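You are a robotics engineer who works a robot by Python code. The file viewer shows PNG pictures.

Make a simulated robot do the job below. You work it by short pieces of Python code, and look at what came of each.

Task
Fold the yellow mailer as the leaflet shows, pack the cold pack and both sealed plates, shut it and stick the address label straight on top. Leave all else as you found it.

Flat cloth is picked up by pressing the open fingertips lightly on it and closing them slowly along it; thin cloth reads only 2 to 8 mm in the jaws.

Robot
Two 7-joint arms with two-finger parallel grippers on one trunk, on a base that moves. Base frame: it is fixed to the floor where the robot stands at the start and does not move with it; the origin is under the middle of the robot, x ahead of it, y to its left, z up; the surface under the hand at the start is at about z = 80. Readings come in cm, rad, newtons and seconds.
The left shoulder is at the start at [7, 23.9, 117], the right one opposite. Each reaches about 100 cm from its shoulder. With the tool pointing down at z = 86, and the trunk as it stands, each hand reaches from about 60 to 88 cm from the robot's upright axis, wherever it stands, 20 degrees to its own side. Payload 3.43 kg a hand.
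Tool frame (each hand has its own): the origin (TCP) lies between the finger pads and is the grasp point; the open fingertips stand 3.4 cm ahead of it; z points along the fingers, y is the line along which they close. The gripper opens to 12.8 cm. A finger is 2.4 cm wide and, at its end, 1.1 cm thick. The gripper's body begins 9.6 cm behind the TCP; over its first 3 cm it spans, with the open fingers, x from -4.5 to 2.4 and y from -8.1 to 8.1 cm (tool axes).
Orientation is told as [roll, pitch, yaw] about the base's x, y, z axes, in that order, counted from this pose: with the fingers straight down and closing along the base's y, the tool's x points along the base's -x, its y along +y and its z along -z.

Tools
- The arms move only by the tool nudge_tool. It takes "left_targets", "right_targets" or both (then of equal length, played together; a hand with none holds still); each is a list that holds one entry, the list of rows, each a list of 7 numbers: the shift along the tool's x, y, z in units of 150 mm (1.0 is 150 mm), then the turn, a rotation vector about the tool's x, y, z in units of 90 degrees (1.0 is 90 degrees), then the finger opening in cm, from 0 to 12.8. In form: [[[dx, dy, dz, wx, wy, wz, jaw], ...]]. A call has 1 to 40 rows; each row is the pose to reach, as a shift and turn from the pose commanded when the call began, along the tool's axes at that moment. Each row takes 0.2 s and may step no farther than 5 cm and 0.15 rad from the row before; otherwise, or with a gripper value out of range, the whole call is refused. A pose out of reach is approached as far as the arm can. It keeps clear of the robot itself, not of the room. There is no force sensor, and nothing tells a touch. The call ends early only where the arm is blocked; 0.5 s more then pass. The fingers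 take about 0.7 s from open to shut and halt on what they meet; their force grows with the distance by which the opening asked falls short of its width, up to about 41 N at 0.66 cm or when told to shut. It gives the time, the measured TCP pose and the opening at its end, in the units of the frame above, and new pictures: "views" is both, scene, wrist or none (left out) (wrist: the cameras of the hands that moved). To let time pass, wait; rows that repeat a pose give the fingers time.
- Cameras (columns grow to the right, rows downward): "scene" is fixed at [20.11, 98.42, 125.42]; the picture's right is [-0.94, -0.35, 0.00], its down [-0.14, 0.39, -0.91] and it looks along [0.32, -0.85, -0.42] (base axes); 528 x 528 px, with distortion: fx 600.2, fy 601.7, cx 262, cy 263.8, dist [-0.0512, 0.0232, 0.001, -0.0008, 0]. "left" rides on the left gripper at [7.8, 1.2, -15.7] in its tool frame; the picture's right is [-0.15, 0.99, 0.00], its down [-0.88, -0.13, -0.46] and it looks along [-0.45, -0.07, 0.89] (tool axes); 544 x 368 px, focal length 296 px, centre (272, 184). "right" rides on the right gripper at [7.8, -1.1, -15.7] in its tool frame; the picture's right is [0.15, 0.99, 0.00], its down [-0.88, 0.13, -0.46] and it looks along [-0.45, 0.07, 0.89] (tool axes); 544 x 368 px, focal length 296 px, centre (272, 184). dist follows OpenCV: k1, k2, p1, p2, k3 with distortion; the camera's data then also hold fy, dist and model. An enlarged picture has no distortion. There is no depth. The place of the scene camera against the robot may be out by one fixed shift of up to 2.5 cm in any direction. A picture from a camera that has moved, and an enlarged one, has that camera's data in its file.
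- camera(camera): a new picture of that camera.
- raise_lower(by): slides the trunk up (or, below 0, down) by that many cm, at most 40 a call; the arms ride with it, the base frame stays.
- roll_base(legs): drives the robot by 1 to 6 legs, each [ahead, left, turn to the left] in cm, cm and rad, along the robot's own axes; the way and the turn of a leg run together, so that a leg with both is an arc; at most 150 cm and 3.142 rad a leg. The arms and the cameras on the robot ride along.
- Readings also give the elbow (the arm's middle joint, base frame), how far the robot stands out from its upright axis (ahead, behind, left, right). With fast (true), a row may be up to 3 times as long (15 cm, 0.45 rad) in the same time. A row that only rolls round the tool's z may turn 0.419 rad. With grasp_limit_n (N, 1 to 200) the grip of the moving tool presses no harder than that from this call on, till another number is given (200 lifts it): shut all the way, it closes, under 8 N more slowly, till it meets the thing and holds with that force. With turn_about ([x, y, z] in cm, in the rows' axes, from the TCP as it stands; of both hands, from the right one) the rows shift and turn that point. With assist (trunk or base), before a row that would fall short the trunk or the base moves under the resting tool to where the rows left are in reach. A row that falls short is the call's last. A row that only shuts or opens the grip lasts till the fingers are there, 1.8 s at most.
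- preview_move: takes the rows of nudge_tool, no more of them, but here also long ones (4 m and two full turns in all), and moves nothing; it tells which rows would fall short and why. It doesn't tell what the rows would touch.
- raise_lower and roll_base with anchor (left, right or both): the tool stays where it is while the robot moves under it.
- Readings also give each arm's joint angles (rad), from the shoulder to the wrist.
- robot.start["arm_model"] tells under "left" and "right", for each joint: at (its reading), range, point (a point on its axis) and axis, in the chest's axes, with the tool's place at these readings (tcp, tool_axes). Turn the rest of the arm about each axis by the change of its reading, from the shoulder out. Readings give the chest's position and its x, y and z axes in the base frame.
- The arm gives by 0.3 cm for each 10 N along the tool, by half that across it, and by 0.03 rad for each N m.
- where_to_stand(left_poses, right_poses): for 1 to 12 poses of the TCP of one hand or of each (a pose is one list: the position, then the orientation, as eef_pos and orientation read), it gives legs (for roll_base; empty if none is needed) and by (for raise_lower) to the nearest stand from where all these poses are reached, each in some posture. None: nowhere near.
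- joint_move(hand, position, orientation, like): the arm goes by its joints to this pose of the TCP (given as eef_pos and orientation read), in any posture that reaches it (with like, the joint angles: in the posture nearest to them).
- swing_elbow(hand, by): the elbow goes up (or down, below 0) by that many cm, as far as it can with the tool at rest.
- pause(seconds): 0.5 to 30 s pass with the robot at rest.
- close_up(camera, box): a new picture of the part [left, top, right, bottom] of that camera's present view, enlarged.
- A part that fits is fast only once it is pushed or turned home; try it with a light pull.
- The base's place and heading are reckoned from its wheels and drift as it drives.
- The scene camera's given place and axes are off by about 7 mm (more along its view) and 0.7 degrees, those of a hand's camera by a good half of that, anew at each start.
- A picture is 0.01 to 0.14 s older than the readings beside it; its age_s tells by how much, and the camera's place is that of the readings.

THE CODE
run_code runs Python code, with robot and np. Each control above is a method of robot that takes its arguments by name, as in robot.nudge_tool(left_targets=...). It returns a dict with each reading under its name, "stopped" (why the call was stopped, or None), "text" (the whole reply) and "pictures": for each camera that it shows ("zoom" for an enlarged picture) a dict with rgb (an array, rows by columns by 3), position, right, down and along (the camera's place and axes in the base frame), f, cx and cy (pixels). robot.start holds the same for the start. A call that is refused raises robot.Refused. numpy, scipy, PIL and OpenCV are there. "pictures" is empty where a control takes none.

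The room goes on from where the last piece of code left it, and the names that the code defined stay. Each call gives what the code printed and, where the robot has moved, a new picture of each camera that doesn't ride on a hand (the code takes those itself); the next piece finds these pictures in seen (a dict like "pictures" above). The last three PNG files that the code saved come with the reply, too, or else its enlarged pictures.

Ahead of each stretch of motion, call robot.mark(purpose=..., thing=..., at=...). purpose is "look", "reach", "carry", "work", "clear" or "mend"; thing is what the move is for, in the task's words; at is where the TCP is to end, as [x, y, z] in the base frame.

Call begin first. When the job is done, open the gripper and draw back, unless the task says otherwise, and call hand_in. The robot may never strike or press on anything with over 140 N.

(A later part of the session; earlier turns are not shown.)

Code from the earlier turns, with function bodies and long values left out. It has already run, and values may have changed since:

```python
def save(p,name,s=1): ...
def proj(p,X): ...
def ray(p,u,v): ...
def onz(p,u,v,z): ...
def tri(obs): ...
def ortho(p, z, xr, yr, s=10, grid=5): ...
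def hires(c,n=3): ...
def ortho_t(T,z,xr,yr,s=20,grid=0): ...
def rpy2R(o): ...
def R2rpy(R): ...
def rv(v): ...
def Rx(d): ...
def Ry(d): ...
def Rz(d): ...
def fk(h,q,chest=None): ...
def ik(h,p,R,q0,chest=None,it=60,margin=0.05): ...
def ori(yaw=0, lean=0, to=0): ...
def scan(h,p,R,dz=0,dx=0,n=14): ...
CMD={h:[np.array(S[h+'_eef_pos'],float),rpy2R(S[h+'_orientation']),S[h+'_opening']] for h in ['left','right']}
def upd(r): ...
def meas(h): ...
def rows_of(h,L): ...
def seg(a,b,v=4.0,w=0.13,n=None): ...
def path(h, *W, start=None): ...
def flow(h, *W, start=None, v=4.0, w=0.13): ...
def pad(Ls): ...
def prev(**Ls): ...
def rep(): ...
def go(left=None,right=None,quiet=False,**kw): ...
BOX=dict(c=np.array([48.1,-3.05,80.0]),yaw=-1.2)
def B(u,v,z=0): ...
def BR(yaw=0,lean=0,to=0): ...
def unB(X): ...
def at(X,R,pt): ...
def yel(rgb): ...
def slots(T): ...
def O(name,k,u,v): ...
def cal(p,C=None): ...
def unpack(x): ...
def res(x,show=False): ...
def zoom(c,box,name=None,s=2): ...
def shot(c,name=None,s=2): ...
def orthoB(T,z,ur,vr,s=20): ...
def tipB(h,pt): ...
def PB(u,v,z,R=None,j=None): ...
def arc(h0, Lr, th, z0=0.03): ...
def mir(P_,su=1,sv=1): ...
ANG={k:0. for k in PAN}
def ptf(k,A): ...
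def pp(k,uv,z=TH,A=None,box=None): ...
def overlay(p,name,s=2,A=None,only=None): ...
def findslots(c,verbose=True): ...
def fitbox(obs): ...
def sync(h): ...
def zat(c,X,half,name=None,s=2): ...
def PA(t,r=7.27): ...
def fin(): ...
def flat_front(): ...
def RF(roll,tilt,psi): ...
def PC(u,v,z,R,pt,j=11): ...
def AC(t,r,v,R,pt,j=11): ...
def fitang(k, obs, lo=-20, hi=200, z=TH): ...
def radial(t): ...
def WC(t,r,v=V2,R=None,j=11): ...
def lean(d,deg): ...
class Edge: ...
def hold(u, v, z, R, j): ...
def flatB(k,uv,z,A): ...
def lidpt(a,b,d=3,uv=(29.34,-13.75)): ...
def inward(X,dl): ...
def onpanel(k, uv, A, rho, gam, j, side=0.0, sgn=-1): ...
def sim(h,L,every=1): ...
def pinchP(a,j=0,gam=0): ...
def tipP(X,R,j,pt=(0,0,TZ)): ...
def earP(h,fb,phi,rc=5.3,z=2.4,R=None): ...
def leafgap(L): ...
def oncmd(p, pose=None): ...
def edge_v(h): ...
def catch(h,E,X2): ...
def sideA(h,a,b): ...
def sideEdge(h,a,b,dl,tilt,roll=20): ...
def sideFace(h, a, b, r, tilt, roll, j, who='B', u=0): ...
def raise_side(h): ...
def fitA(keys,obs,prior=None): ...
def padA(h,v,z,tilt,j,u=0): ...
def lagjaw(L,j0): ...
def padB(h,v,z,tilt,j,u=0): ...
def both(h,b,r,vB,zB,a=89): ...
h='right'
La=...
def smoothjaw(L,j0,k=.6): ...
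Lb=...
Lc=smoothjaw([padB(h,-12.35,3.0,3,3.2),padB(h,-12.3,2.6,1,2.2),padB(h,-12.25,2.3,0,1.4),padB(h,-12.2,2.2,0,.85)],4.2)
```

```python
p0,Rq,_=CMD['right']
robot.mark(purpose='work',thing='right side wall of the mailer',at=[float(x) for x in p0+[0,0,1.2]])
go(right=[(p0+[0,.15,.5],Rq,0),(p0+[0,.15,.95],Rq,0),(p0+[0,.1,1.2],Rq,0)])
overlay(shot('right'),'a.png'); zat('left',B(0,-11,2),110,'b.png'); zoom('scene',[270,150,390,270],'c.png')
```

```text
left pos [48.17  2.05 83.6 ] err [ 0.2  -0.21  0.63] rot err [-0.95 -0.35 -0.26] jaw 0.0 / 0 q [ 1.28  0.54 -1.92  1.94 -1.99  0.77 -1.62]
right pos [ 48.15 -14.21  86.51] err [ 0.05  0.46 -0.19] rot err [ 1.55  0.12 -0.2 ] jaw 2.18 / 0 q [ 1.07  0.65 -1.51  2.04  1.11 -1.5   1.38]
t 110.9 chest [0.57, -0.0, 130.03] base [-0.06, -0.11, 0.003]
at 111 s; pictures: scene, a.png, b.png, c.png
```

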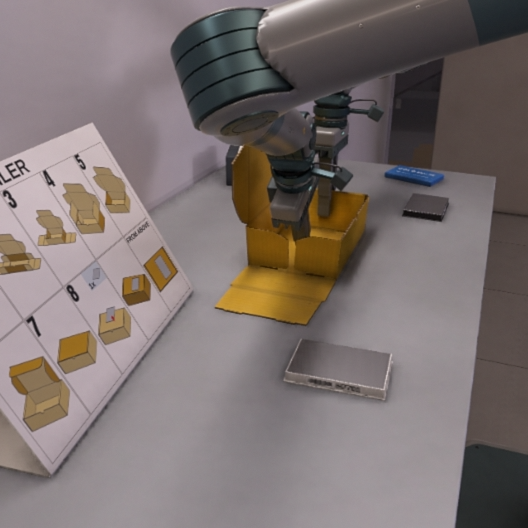

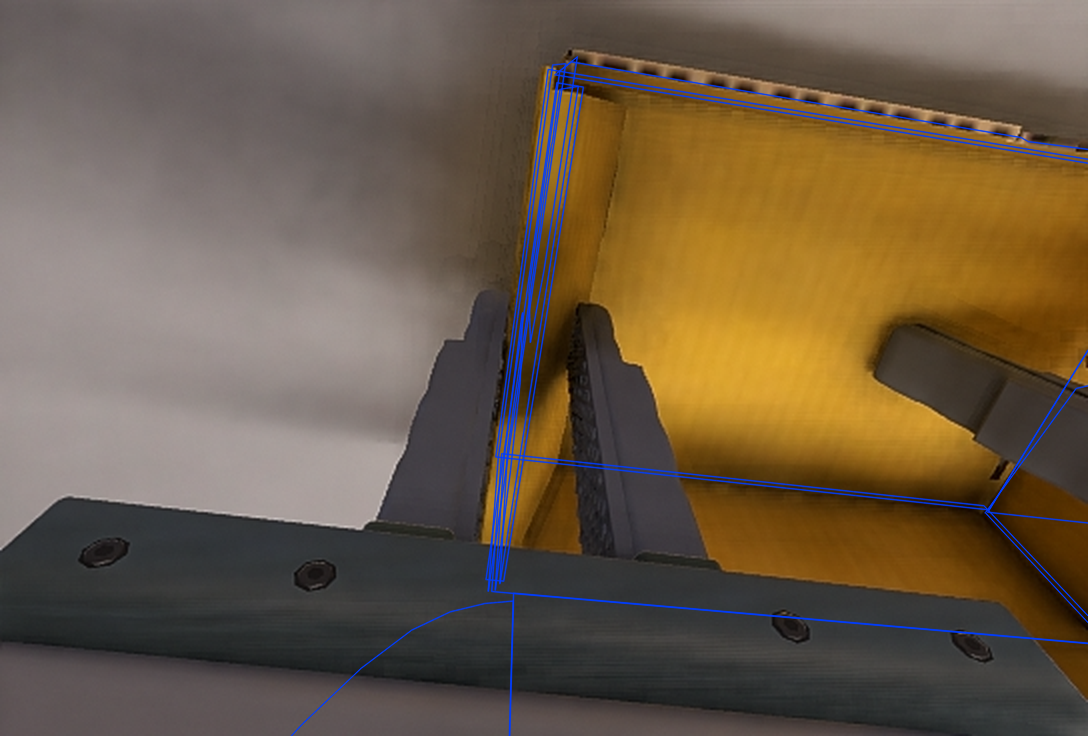

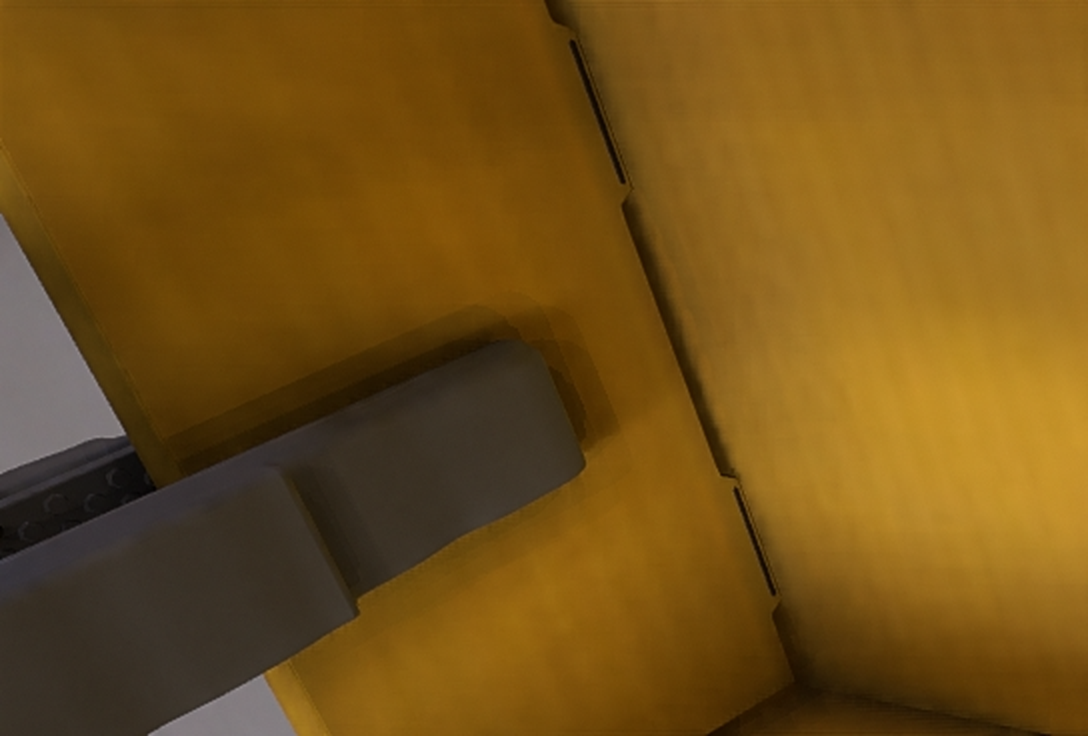

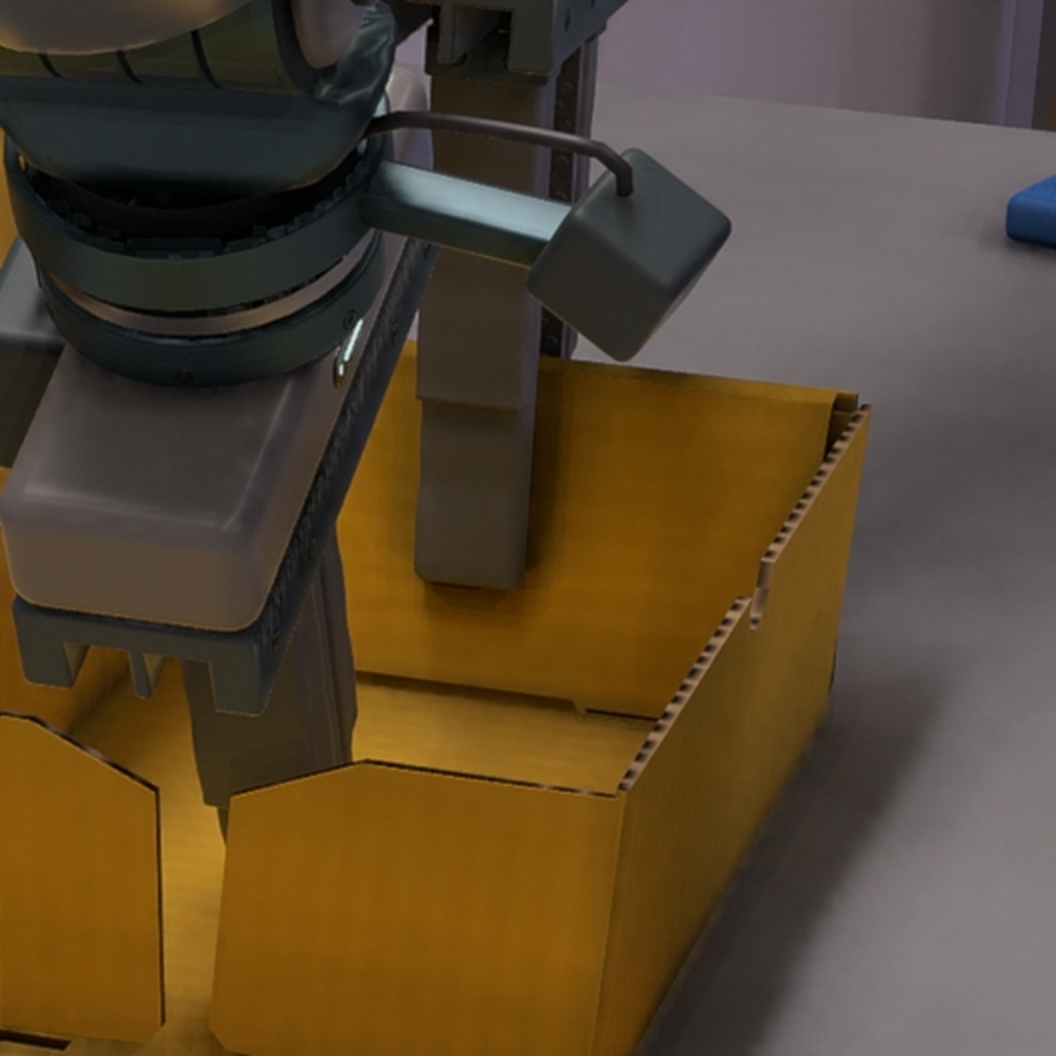

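```python
import inspect
rep()
p1=shot('scene','a.png'); p2=shot('left','b.png'); p3=shot('right','c.png')
import dis
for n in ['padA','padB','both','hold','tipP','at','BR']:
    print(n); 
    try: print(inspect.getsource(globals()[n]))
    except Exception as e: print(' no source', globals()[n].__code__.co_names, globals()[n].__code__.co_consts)
```

```text
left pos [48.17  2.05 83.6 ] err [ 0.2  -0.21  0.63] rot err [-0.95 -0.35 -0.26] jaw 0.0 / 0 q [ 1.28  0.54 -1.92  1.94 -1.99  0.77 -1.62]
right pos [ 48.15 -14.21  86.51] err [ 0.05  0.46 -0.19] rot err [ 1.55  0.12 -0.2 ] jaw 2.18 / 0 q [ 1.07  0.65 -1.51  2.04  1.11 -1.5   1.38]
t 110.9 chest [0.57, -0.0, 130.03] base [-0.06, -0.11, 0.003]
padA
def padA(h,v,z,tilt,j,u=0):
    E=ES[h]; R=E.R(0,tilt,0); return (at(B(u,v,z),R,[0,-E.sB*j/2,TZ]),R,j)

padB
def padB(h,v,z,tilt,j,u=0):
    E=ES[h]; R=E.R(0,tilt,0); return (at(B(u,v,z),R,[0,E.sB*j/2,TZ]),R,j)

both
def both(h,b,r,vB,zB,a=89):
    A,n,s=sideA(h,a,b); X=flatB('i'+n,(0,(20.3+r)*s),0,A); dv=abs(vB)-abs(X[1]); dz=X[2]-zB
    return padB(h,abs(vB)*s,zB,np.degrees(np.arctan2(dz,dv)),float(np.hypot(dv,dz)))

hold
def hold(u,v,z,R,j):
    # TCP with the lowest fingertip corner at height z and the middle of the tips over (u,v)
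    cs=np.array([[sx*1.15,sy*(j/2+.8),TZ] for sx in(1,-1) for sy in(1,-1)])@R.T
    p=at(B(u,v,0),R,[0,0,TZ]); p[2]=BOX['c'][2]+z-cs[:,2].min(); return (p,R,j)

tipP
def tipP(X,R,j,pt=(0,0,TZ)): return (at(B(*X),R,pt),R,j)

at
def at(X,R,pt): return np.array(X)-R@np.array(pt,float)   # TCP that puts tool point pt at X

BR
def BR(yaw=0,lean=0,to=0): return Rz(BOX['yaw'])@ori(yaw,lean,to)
at 111 s; pictures: a.png, b.png, c.png
```

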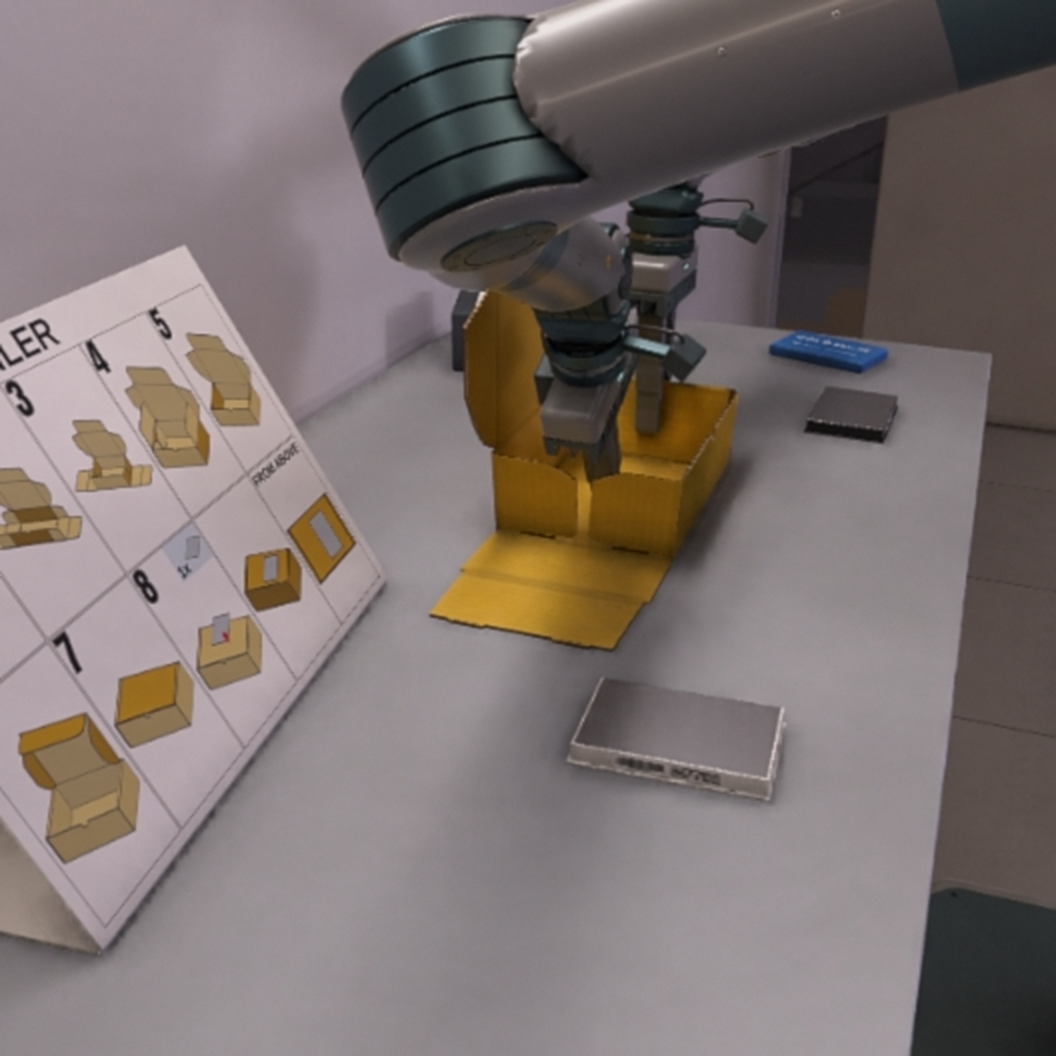

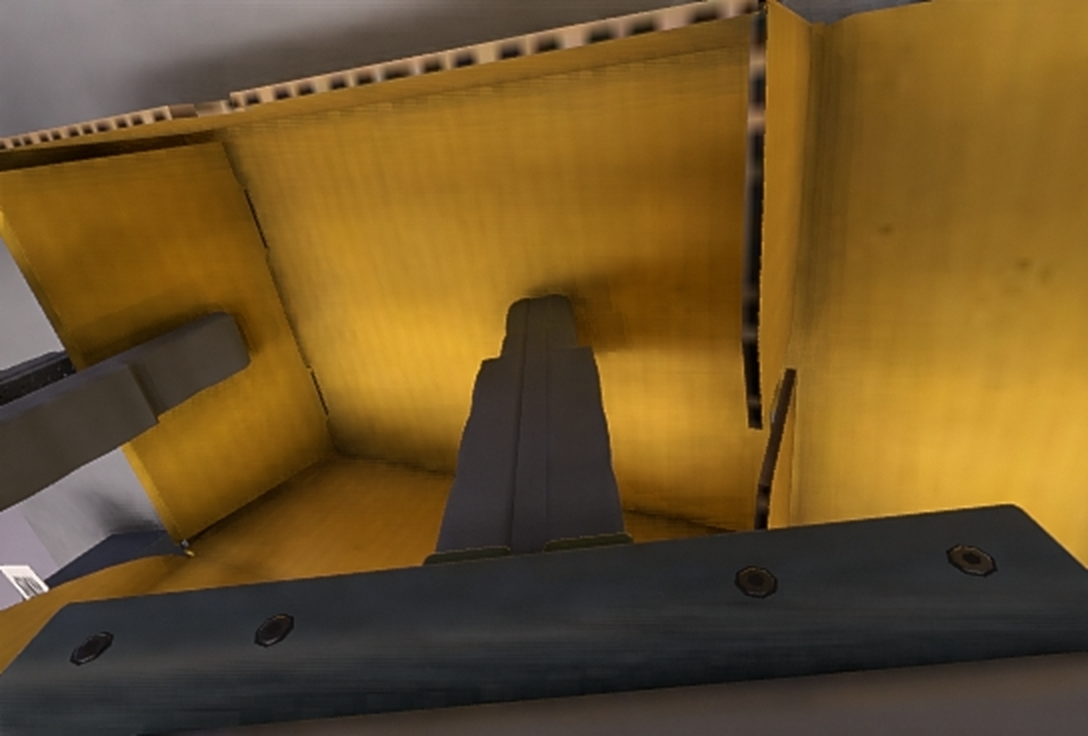

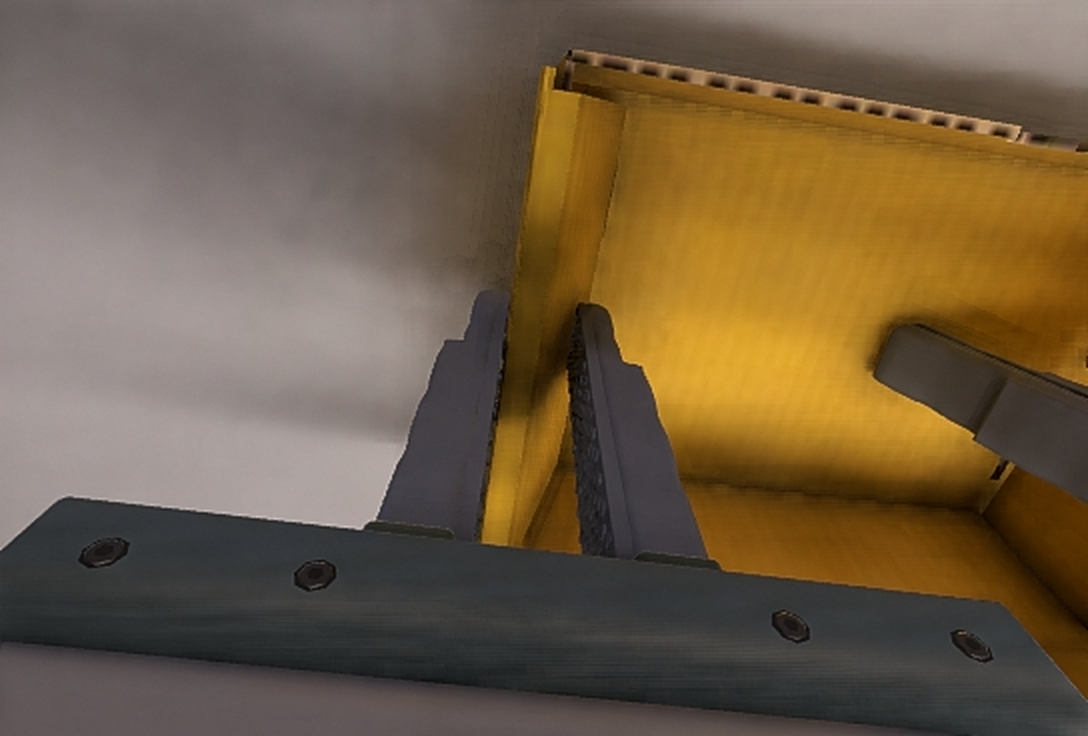

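```python
z1=zat('left',B(0,-10,1.5),9,'a.png')
z2=zat('right',B(-5,-11,4),5,'b.png')
```

```text
at 111 s; pictures: a.png, b.png
```

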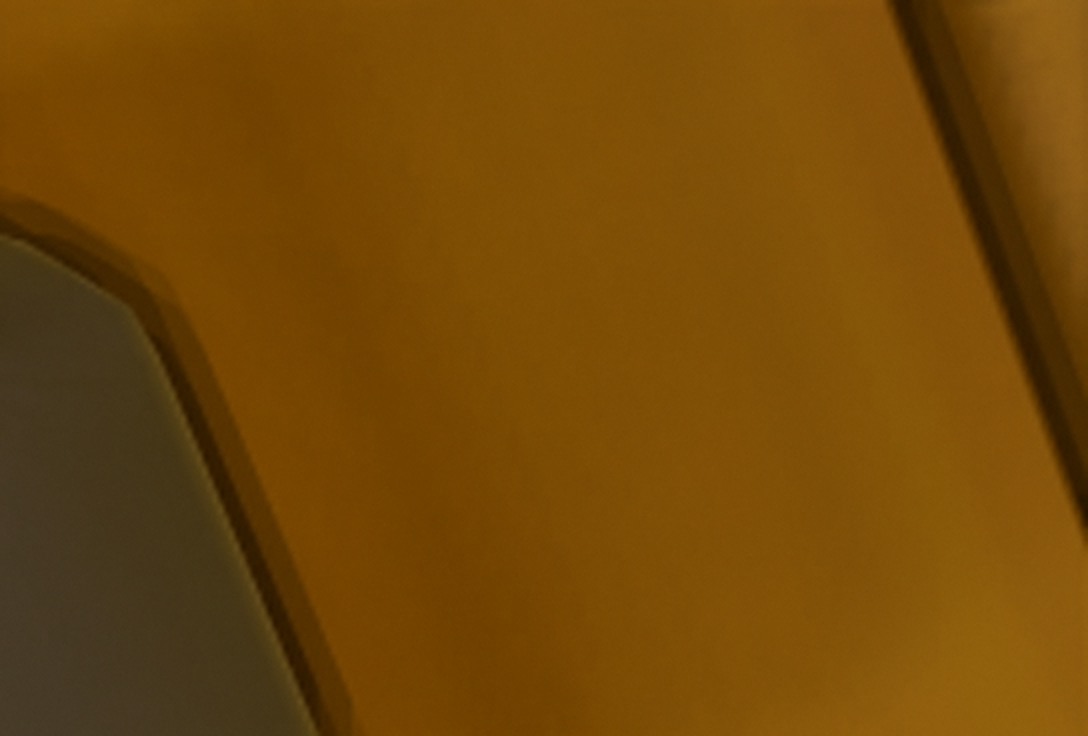

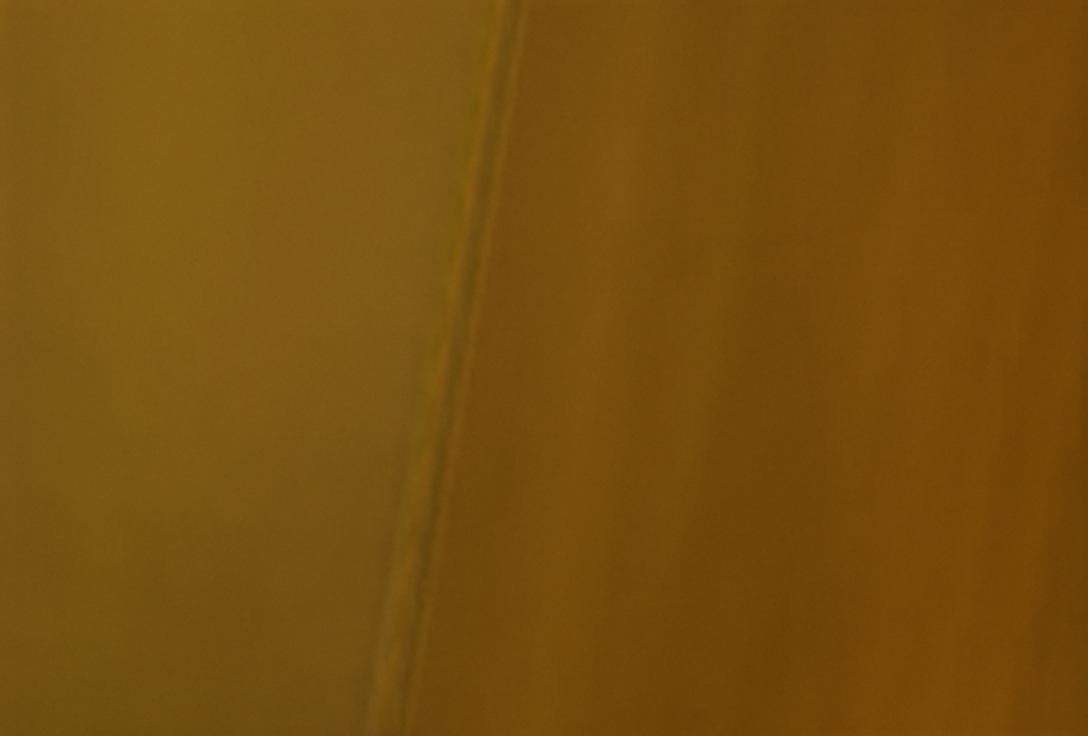

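```python
z1=zat('left',B(0,-10,1.5),130,'a.png')
z2=zat('right',B(-5,-11,4),90,'b.png')
z3=zat('scene',B(0,-11,4),50,'c.png')
```

```text
at 111 s; pictures: a.png, b.png, c.png
```

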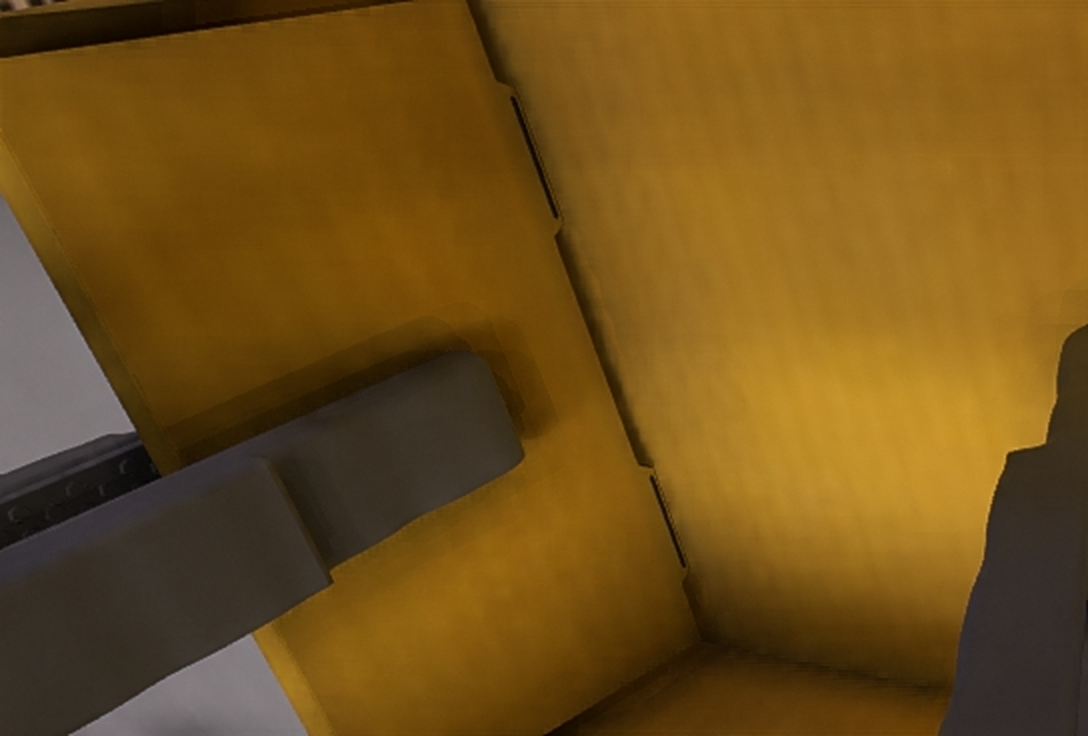

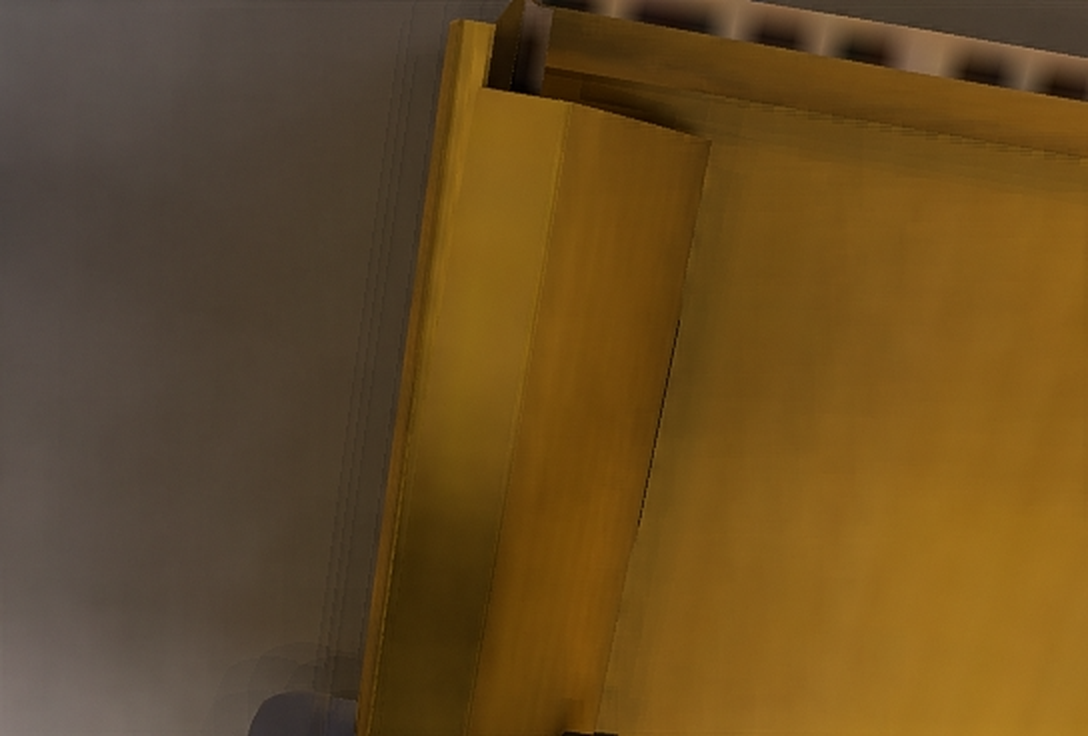

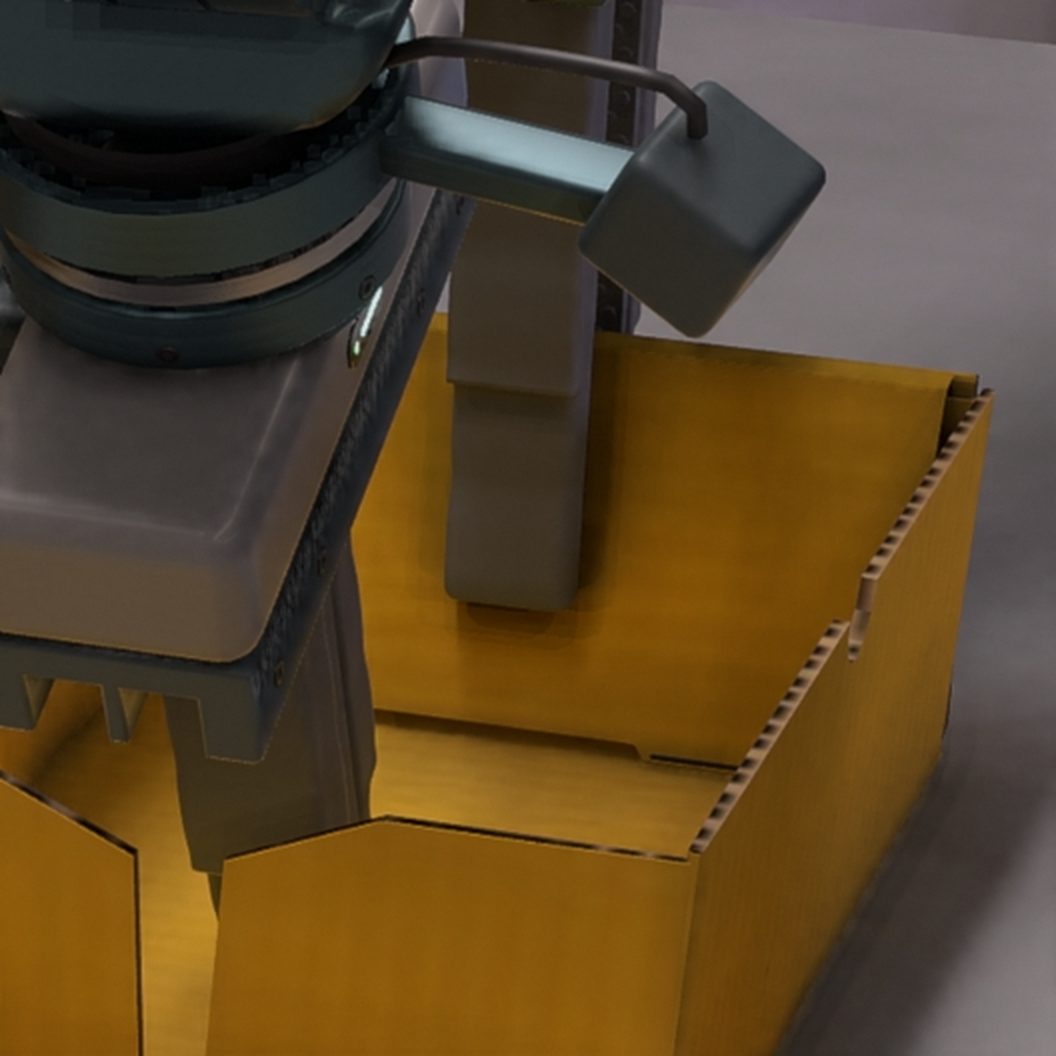

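```python
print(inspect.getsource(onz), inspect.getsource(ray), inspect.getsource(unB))
for px in [(513,97),(558,217),(651,476),(684,567)]:
    print(unB(onz(z1,np.array(px)/2,BOX['c'][2]+0.35)).round(2))
for px in [(572,103),(480,700),(482,90),(392,700),(449,25),(360,700)]:
    print(unB(onz(z2,np.array(px)/2,BOX['c'][2]+7.9)).round(2))
print(unB(meas('right')[0]), unB(CMD['right'][0]))
```

```text
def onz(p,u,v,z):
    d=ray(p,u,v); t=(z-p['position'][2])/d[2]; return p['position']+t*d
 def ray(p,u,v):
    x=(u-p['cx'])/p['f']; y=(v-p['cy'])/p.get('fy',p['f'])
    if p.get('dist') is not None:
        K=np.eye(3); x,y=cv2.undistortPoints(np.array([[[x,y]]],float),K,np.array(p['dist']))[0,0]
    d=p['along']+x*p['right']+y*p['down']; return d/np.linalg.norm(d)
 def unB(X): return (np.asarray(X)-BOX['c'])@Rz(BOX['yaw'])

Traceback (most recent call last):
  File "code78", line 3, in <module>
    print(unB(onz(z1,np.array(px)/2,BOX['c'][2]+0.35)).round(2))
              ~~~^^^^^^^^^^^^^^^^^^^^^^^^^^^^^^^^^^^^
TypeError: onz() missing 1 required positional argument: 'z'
at 111 s; pictures: none, as the robot has not moved
```

```python
def bz(p,px,z): return unB(onz(p,px[0]/2,px[1]/2,BOX['c'][2]+z)).round(2)
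for px in [(513,97),(558,217),(651,476),(684,567)]: print(bz(z1,px,.35))
for px in [(572,103),(480,700),(482,90),(392,700),(449,25),(360,700)]: print(bz(z2,px,7.9))
print(unB(meas('right')[0]), unB(CMD['right'][0]))
```

```text
[-5.33 -9.29  0.35]
[-2.91 -9.27  0.35]
[ 3.12 -9.35  0.35]
[ 5.56 -9.38  0.35]
[ -7.49 -11.49   7.9 ]
[ -2.85 -11.46   7.9 ]
[ -7.48 -12.16   7.9 ]
[ -2.74 -12.2    7.9 ]
[ -7.86 -12.46   7.9 ]
[ -2.71 -12.47   7.9 ]
[  0.05 -11.21   6.58] [  0.   -11.68   6.77]
at 111 s; pictures: none, as the robot has not moved
```

```python
RV=BR(0,0,0)
def pin(vo,j,z,tilt=0,u=0,h='right'):
    # outer pad face at v=vo (signed), tips at height z
    return padB(h,vo,z,tilt,j,u)
w=pin(-13.0,4.4,0.7); print(unB(w[0]), w[1].round(2))
robot.mark(purpose='mend',thing='right inner wall of the mailer',at=w[0].tolist())
L=[pin(-12.9,3.6,3.4),pin(-13.0,4.4,3.2)]+path('right',w+(1.0,),start=pin(-13.0,4.4,3.2))
go(right=L)
z1=zat('left',B(0,-10,1.5),130,'a.png'); p3=shot('right','c.png')
```

```text
[  0.   -10.8    4.07] [[-1.   -0.01  0.  ]
 [-0.01  1.    0.  ]
 [ 0.    0.   -1.  ]]
left pos [48.16  2.05 83.58] err [ 0.19 -0.21  0.61] rot err [-0.9  -0.41 -0.26] jaw 0.0 / 0 q [ 1.28  0.54 -1.92  1.94 -2.    0.77 -1.62]
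right pos [ 48.19 -13.61  83.92] err [ 0.1   0.19 -0.08] rot err [-0.06  0.17 -0.25] jaw 4.37 / 4.4 q [ 1.06  0.61 -1.55  1.99  1.07 -1.49  1.39]
t 112.4 chest [0.27, 0.08, 130.15] base [-0.07, -0.1, 0.003]
at 112 s; pictures: scene, a.png, c.png
```

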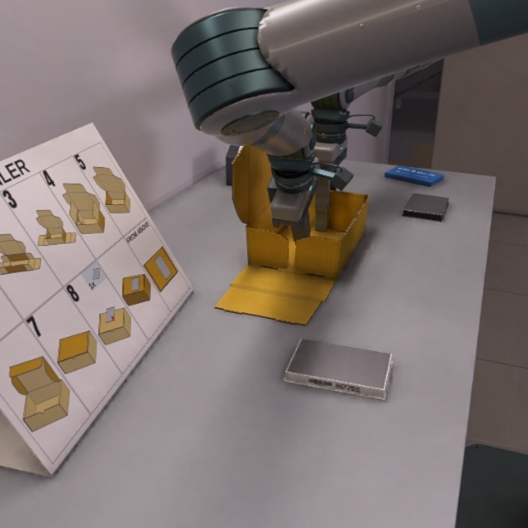

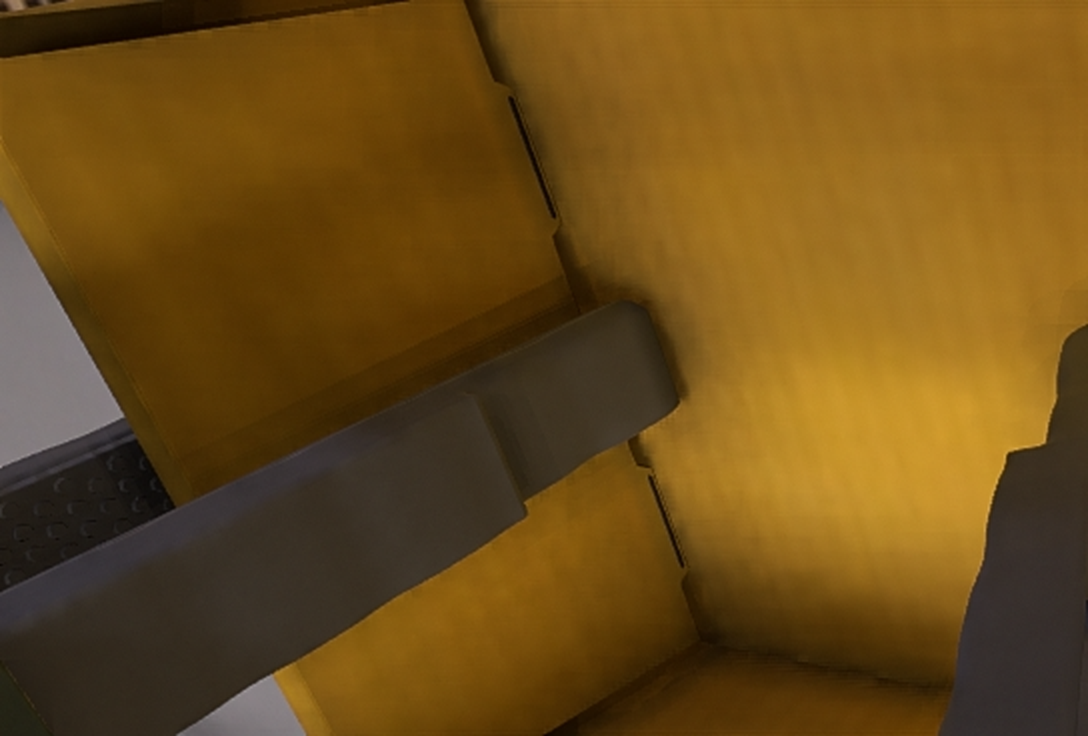

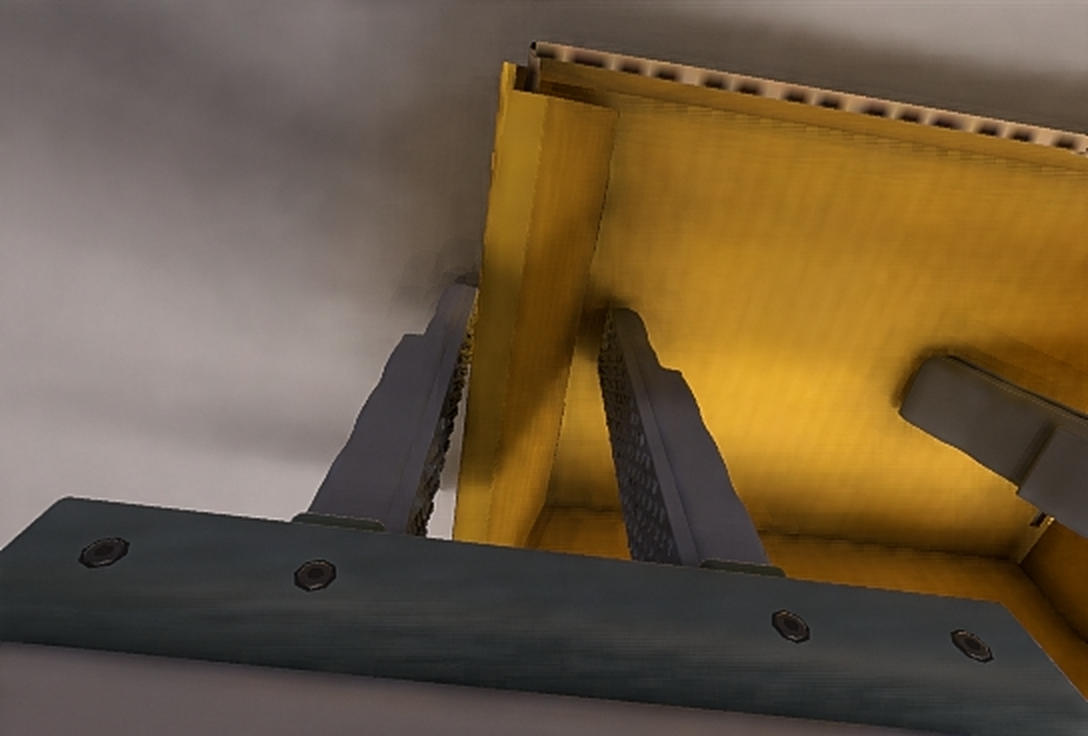

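```python
robot.mark(purpose='work',thing='right inner wall tabs into the slots',at=pin(-12.6,0.9,0.9)[0].tolist())
L=[pin(-12.8,3.6,0.7),pin(-12.7,3.1,0.72),pin(-12.7,2.6,0.8),pin(-12.7,2.1,0.9),pin(-12.7,1.7,0.95)]
go(right=L)
z1=zat('left',B(0,-10,1.5),130,'a.png'); p3=shot('right','c.png')
```

```text
left pos [48.16  2.09 83.6 ] err [ 0.19 -0.17  0.63] rot err [-0.95 -0.35 -0.26] jaw 0.0 / 0 q [ 1.28  0.54 -1.92  1.94 -2.    0.77 -1.62]
right pos [ 48.04 -14.36  84.02] err [-0.06  0.49 -0.23] rot err [ 1.09  0.06 -0.25] jaw 1.93 / 1.7 q [ 1.05  0.65 -1.54  2.    1.08 -1.47  1.37]
t 113.7 chest [0.41, 0.05, 130.06] base [-0.07, -0.09, 0.003]
at 114 s; pictures: scene, a.png, c.png
```

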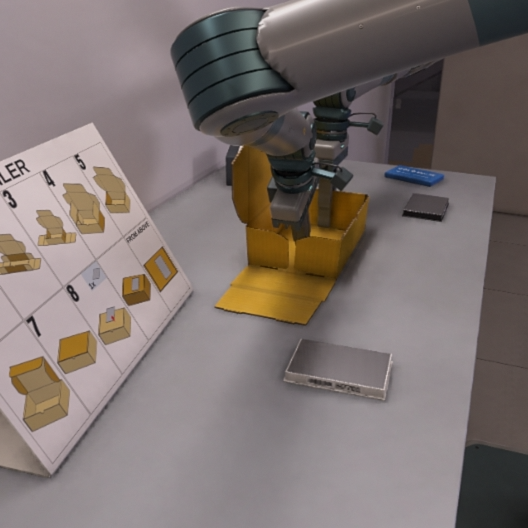

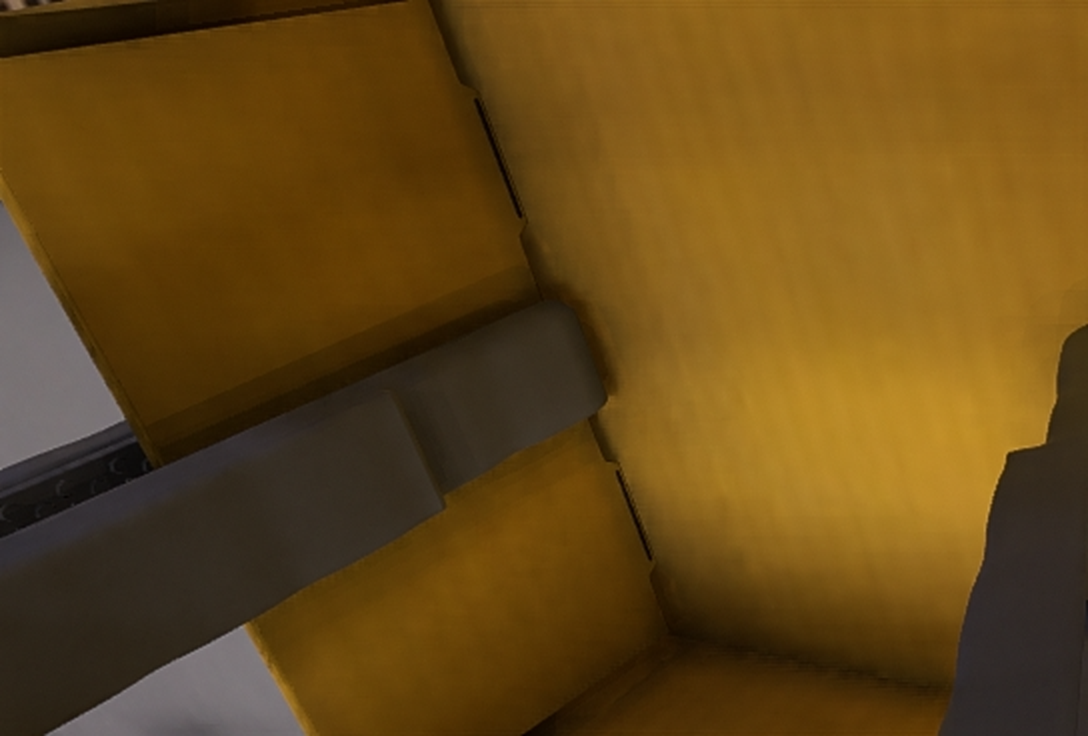

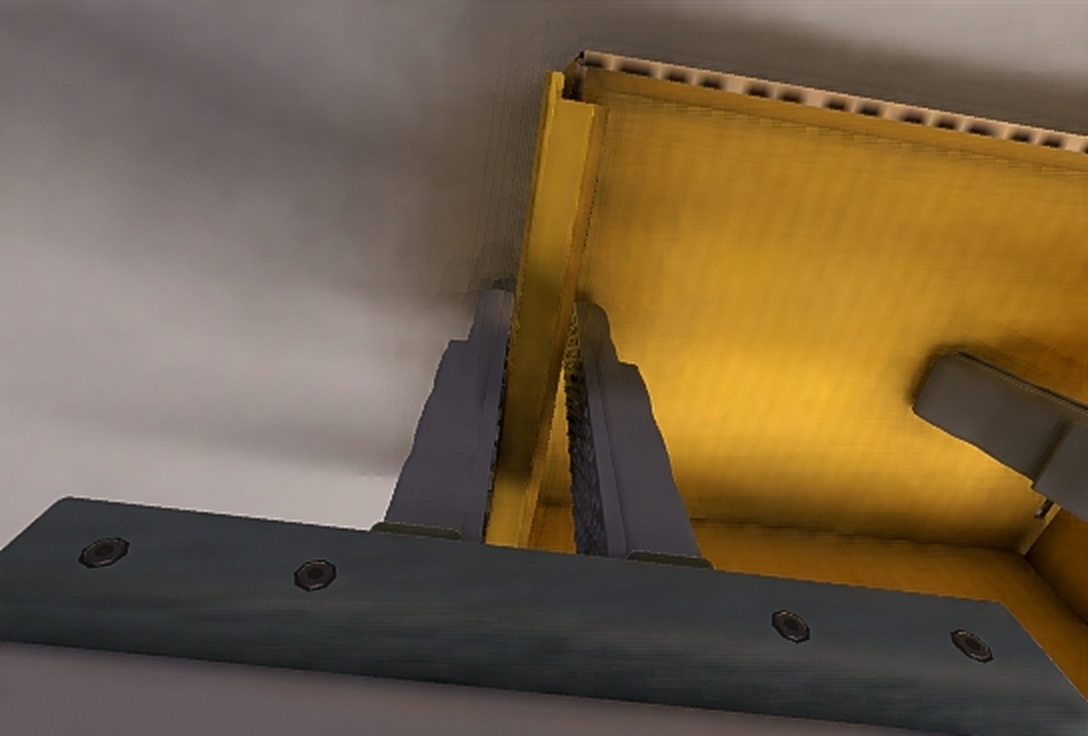

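```python
for px in [(478,98),(522,217),(618,470),(651,560)]: print(bz(z1,px,.35))
def pinc(vc,j,z,h='right'): 
    p,R,_=pin(vc,0,z,h=h); return (p,R,j)
L=[pinc(-12.0,1.2,0.95),pinc(-12.1,0.7,0.9),pinc(-12.1,0.0,0.75)]
go(right=L)
z1=zat('left',B(0,-10,1.5),130,'a.png'); p3=shot('right','c.png')
```

```text
[ -5.38 -10.27   0.35]
[ -2.94 -10.32   0.35]
[  3.05 -10.35   0.35]
[  5.5  -10.4    0.35]
left pos [48.15  2.09 83.58] err [ 0.18 -0.17  0.61] rot err [-0.72 -0.35 -0.26] jaw 0.0 / 0 q [ 1.28  0.54 -1.92  1.94 -2.    0.77 -1.62]
right pos [ 48.14 -15.01  84.19] err [0.04 0.09 0.14] rot err [-0.12  0.17 -0.25] jaw 0.83 / 0.0 q [ 1.06  0.64 -1.55  2.    1.07 -1.49  1.37]
t 114.6 chest [0.39, -0.16, 130.0] base [-0.07, -0.11, 0.003]
at 115 s; pictures: scene, a.png, c.png
```

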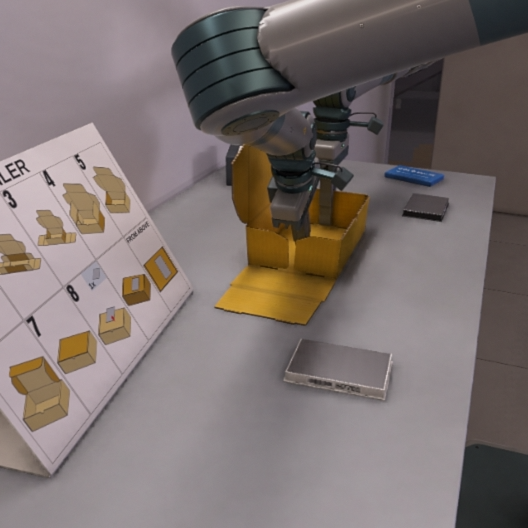

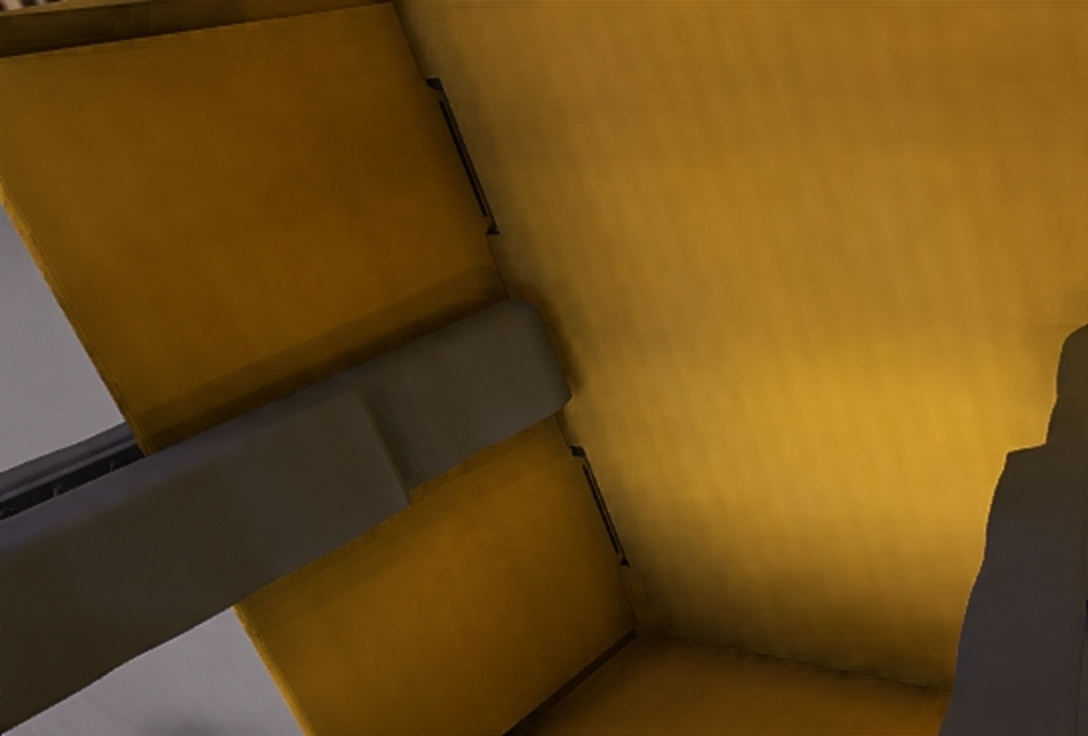

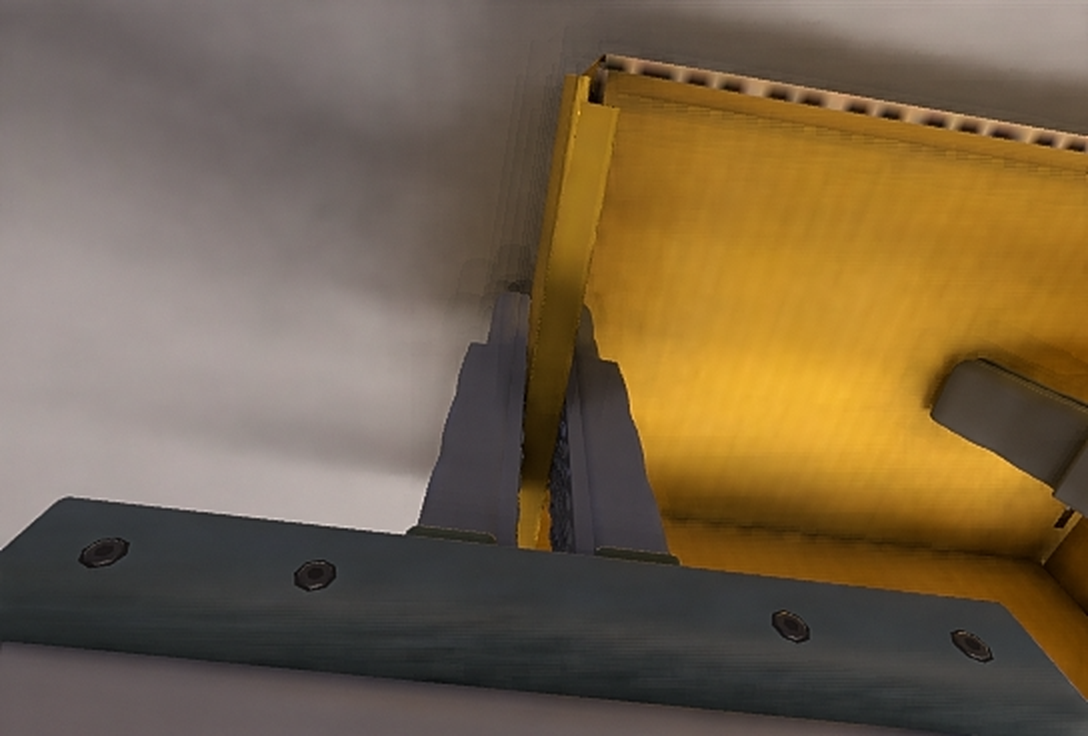

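```python
z1=zat('left',B(-4.2,-11.4,.3),45,'a.png'); z2=zat('left',B(4.2,-11.4,.3),45,'b.png'); z3=zat('scene',B(-2,-11,3),44,'c.png')
```

```text
at 115 s; pictures: a.png, b.png, c.png
```

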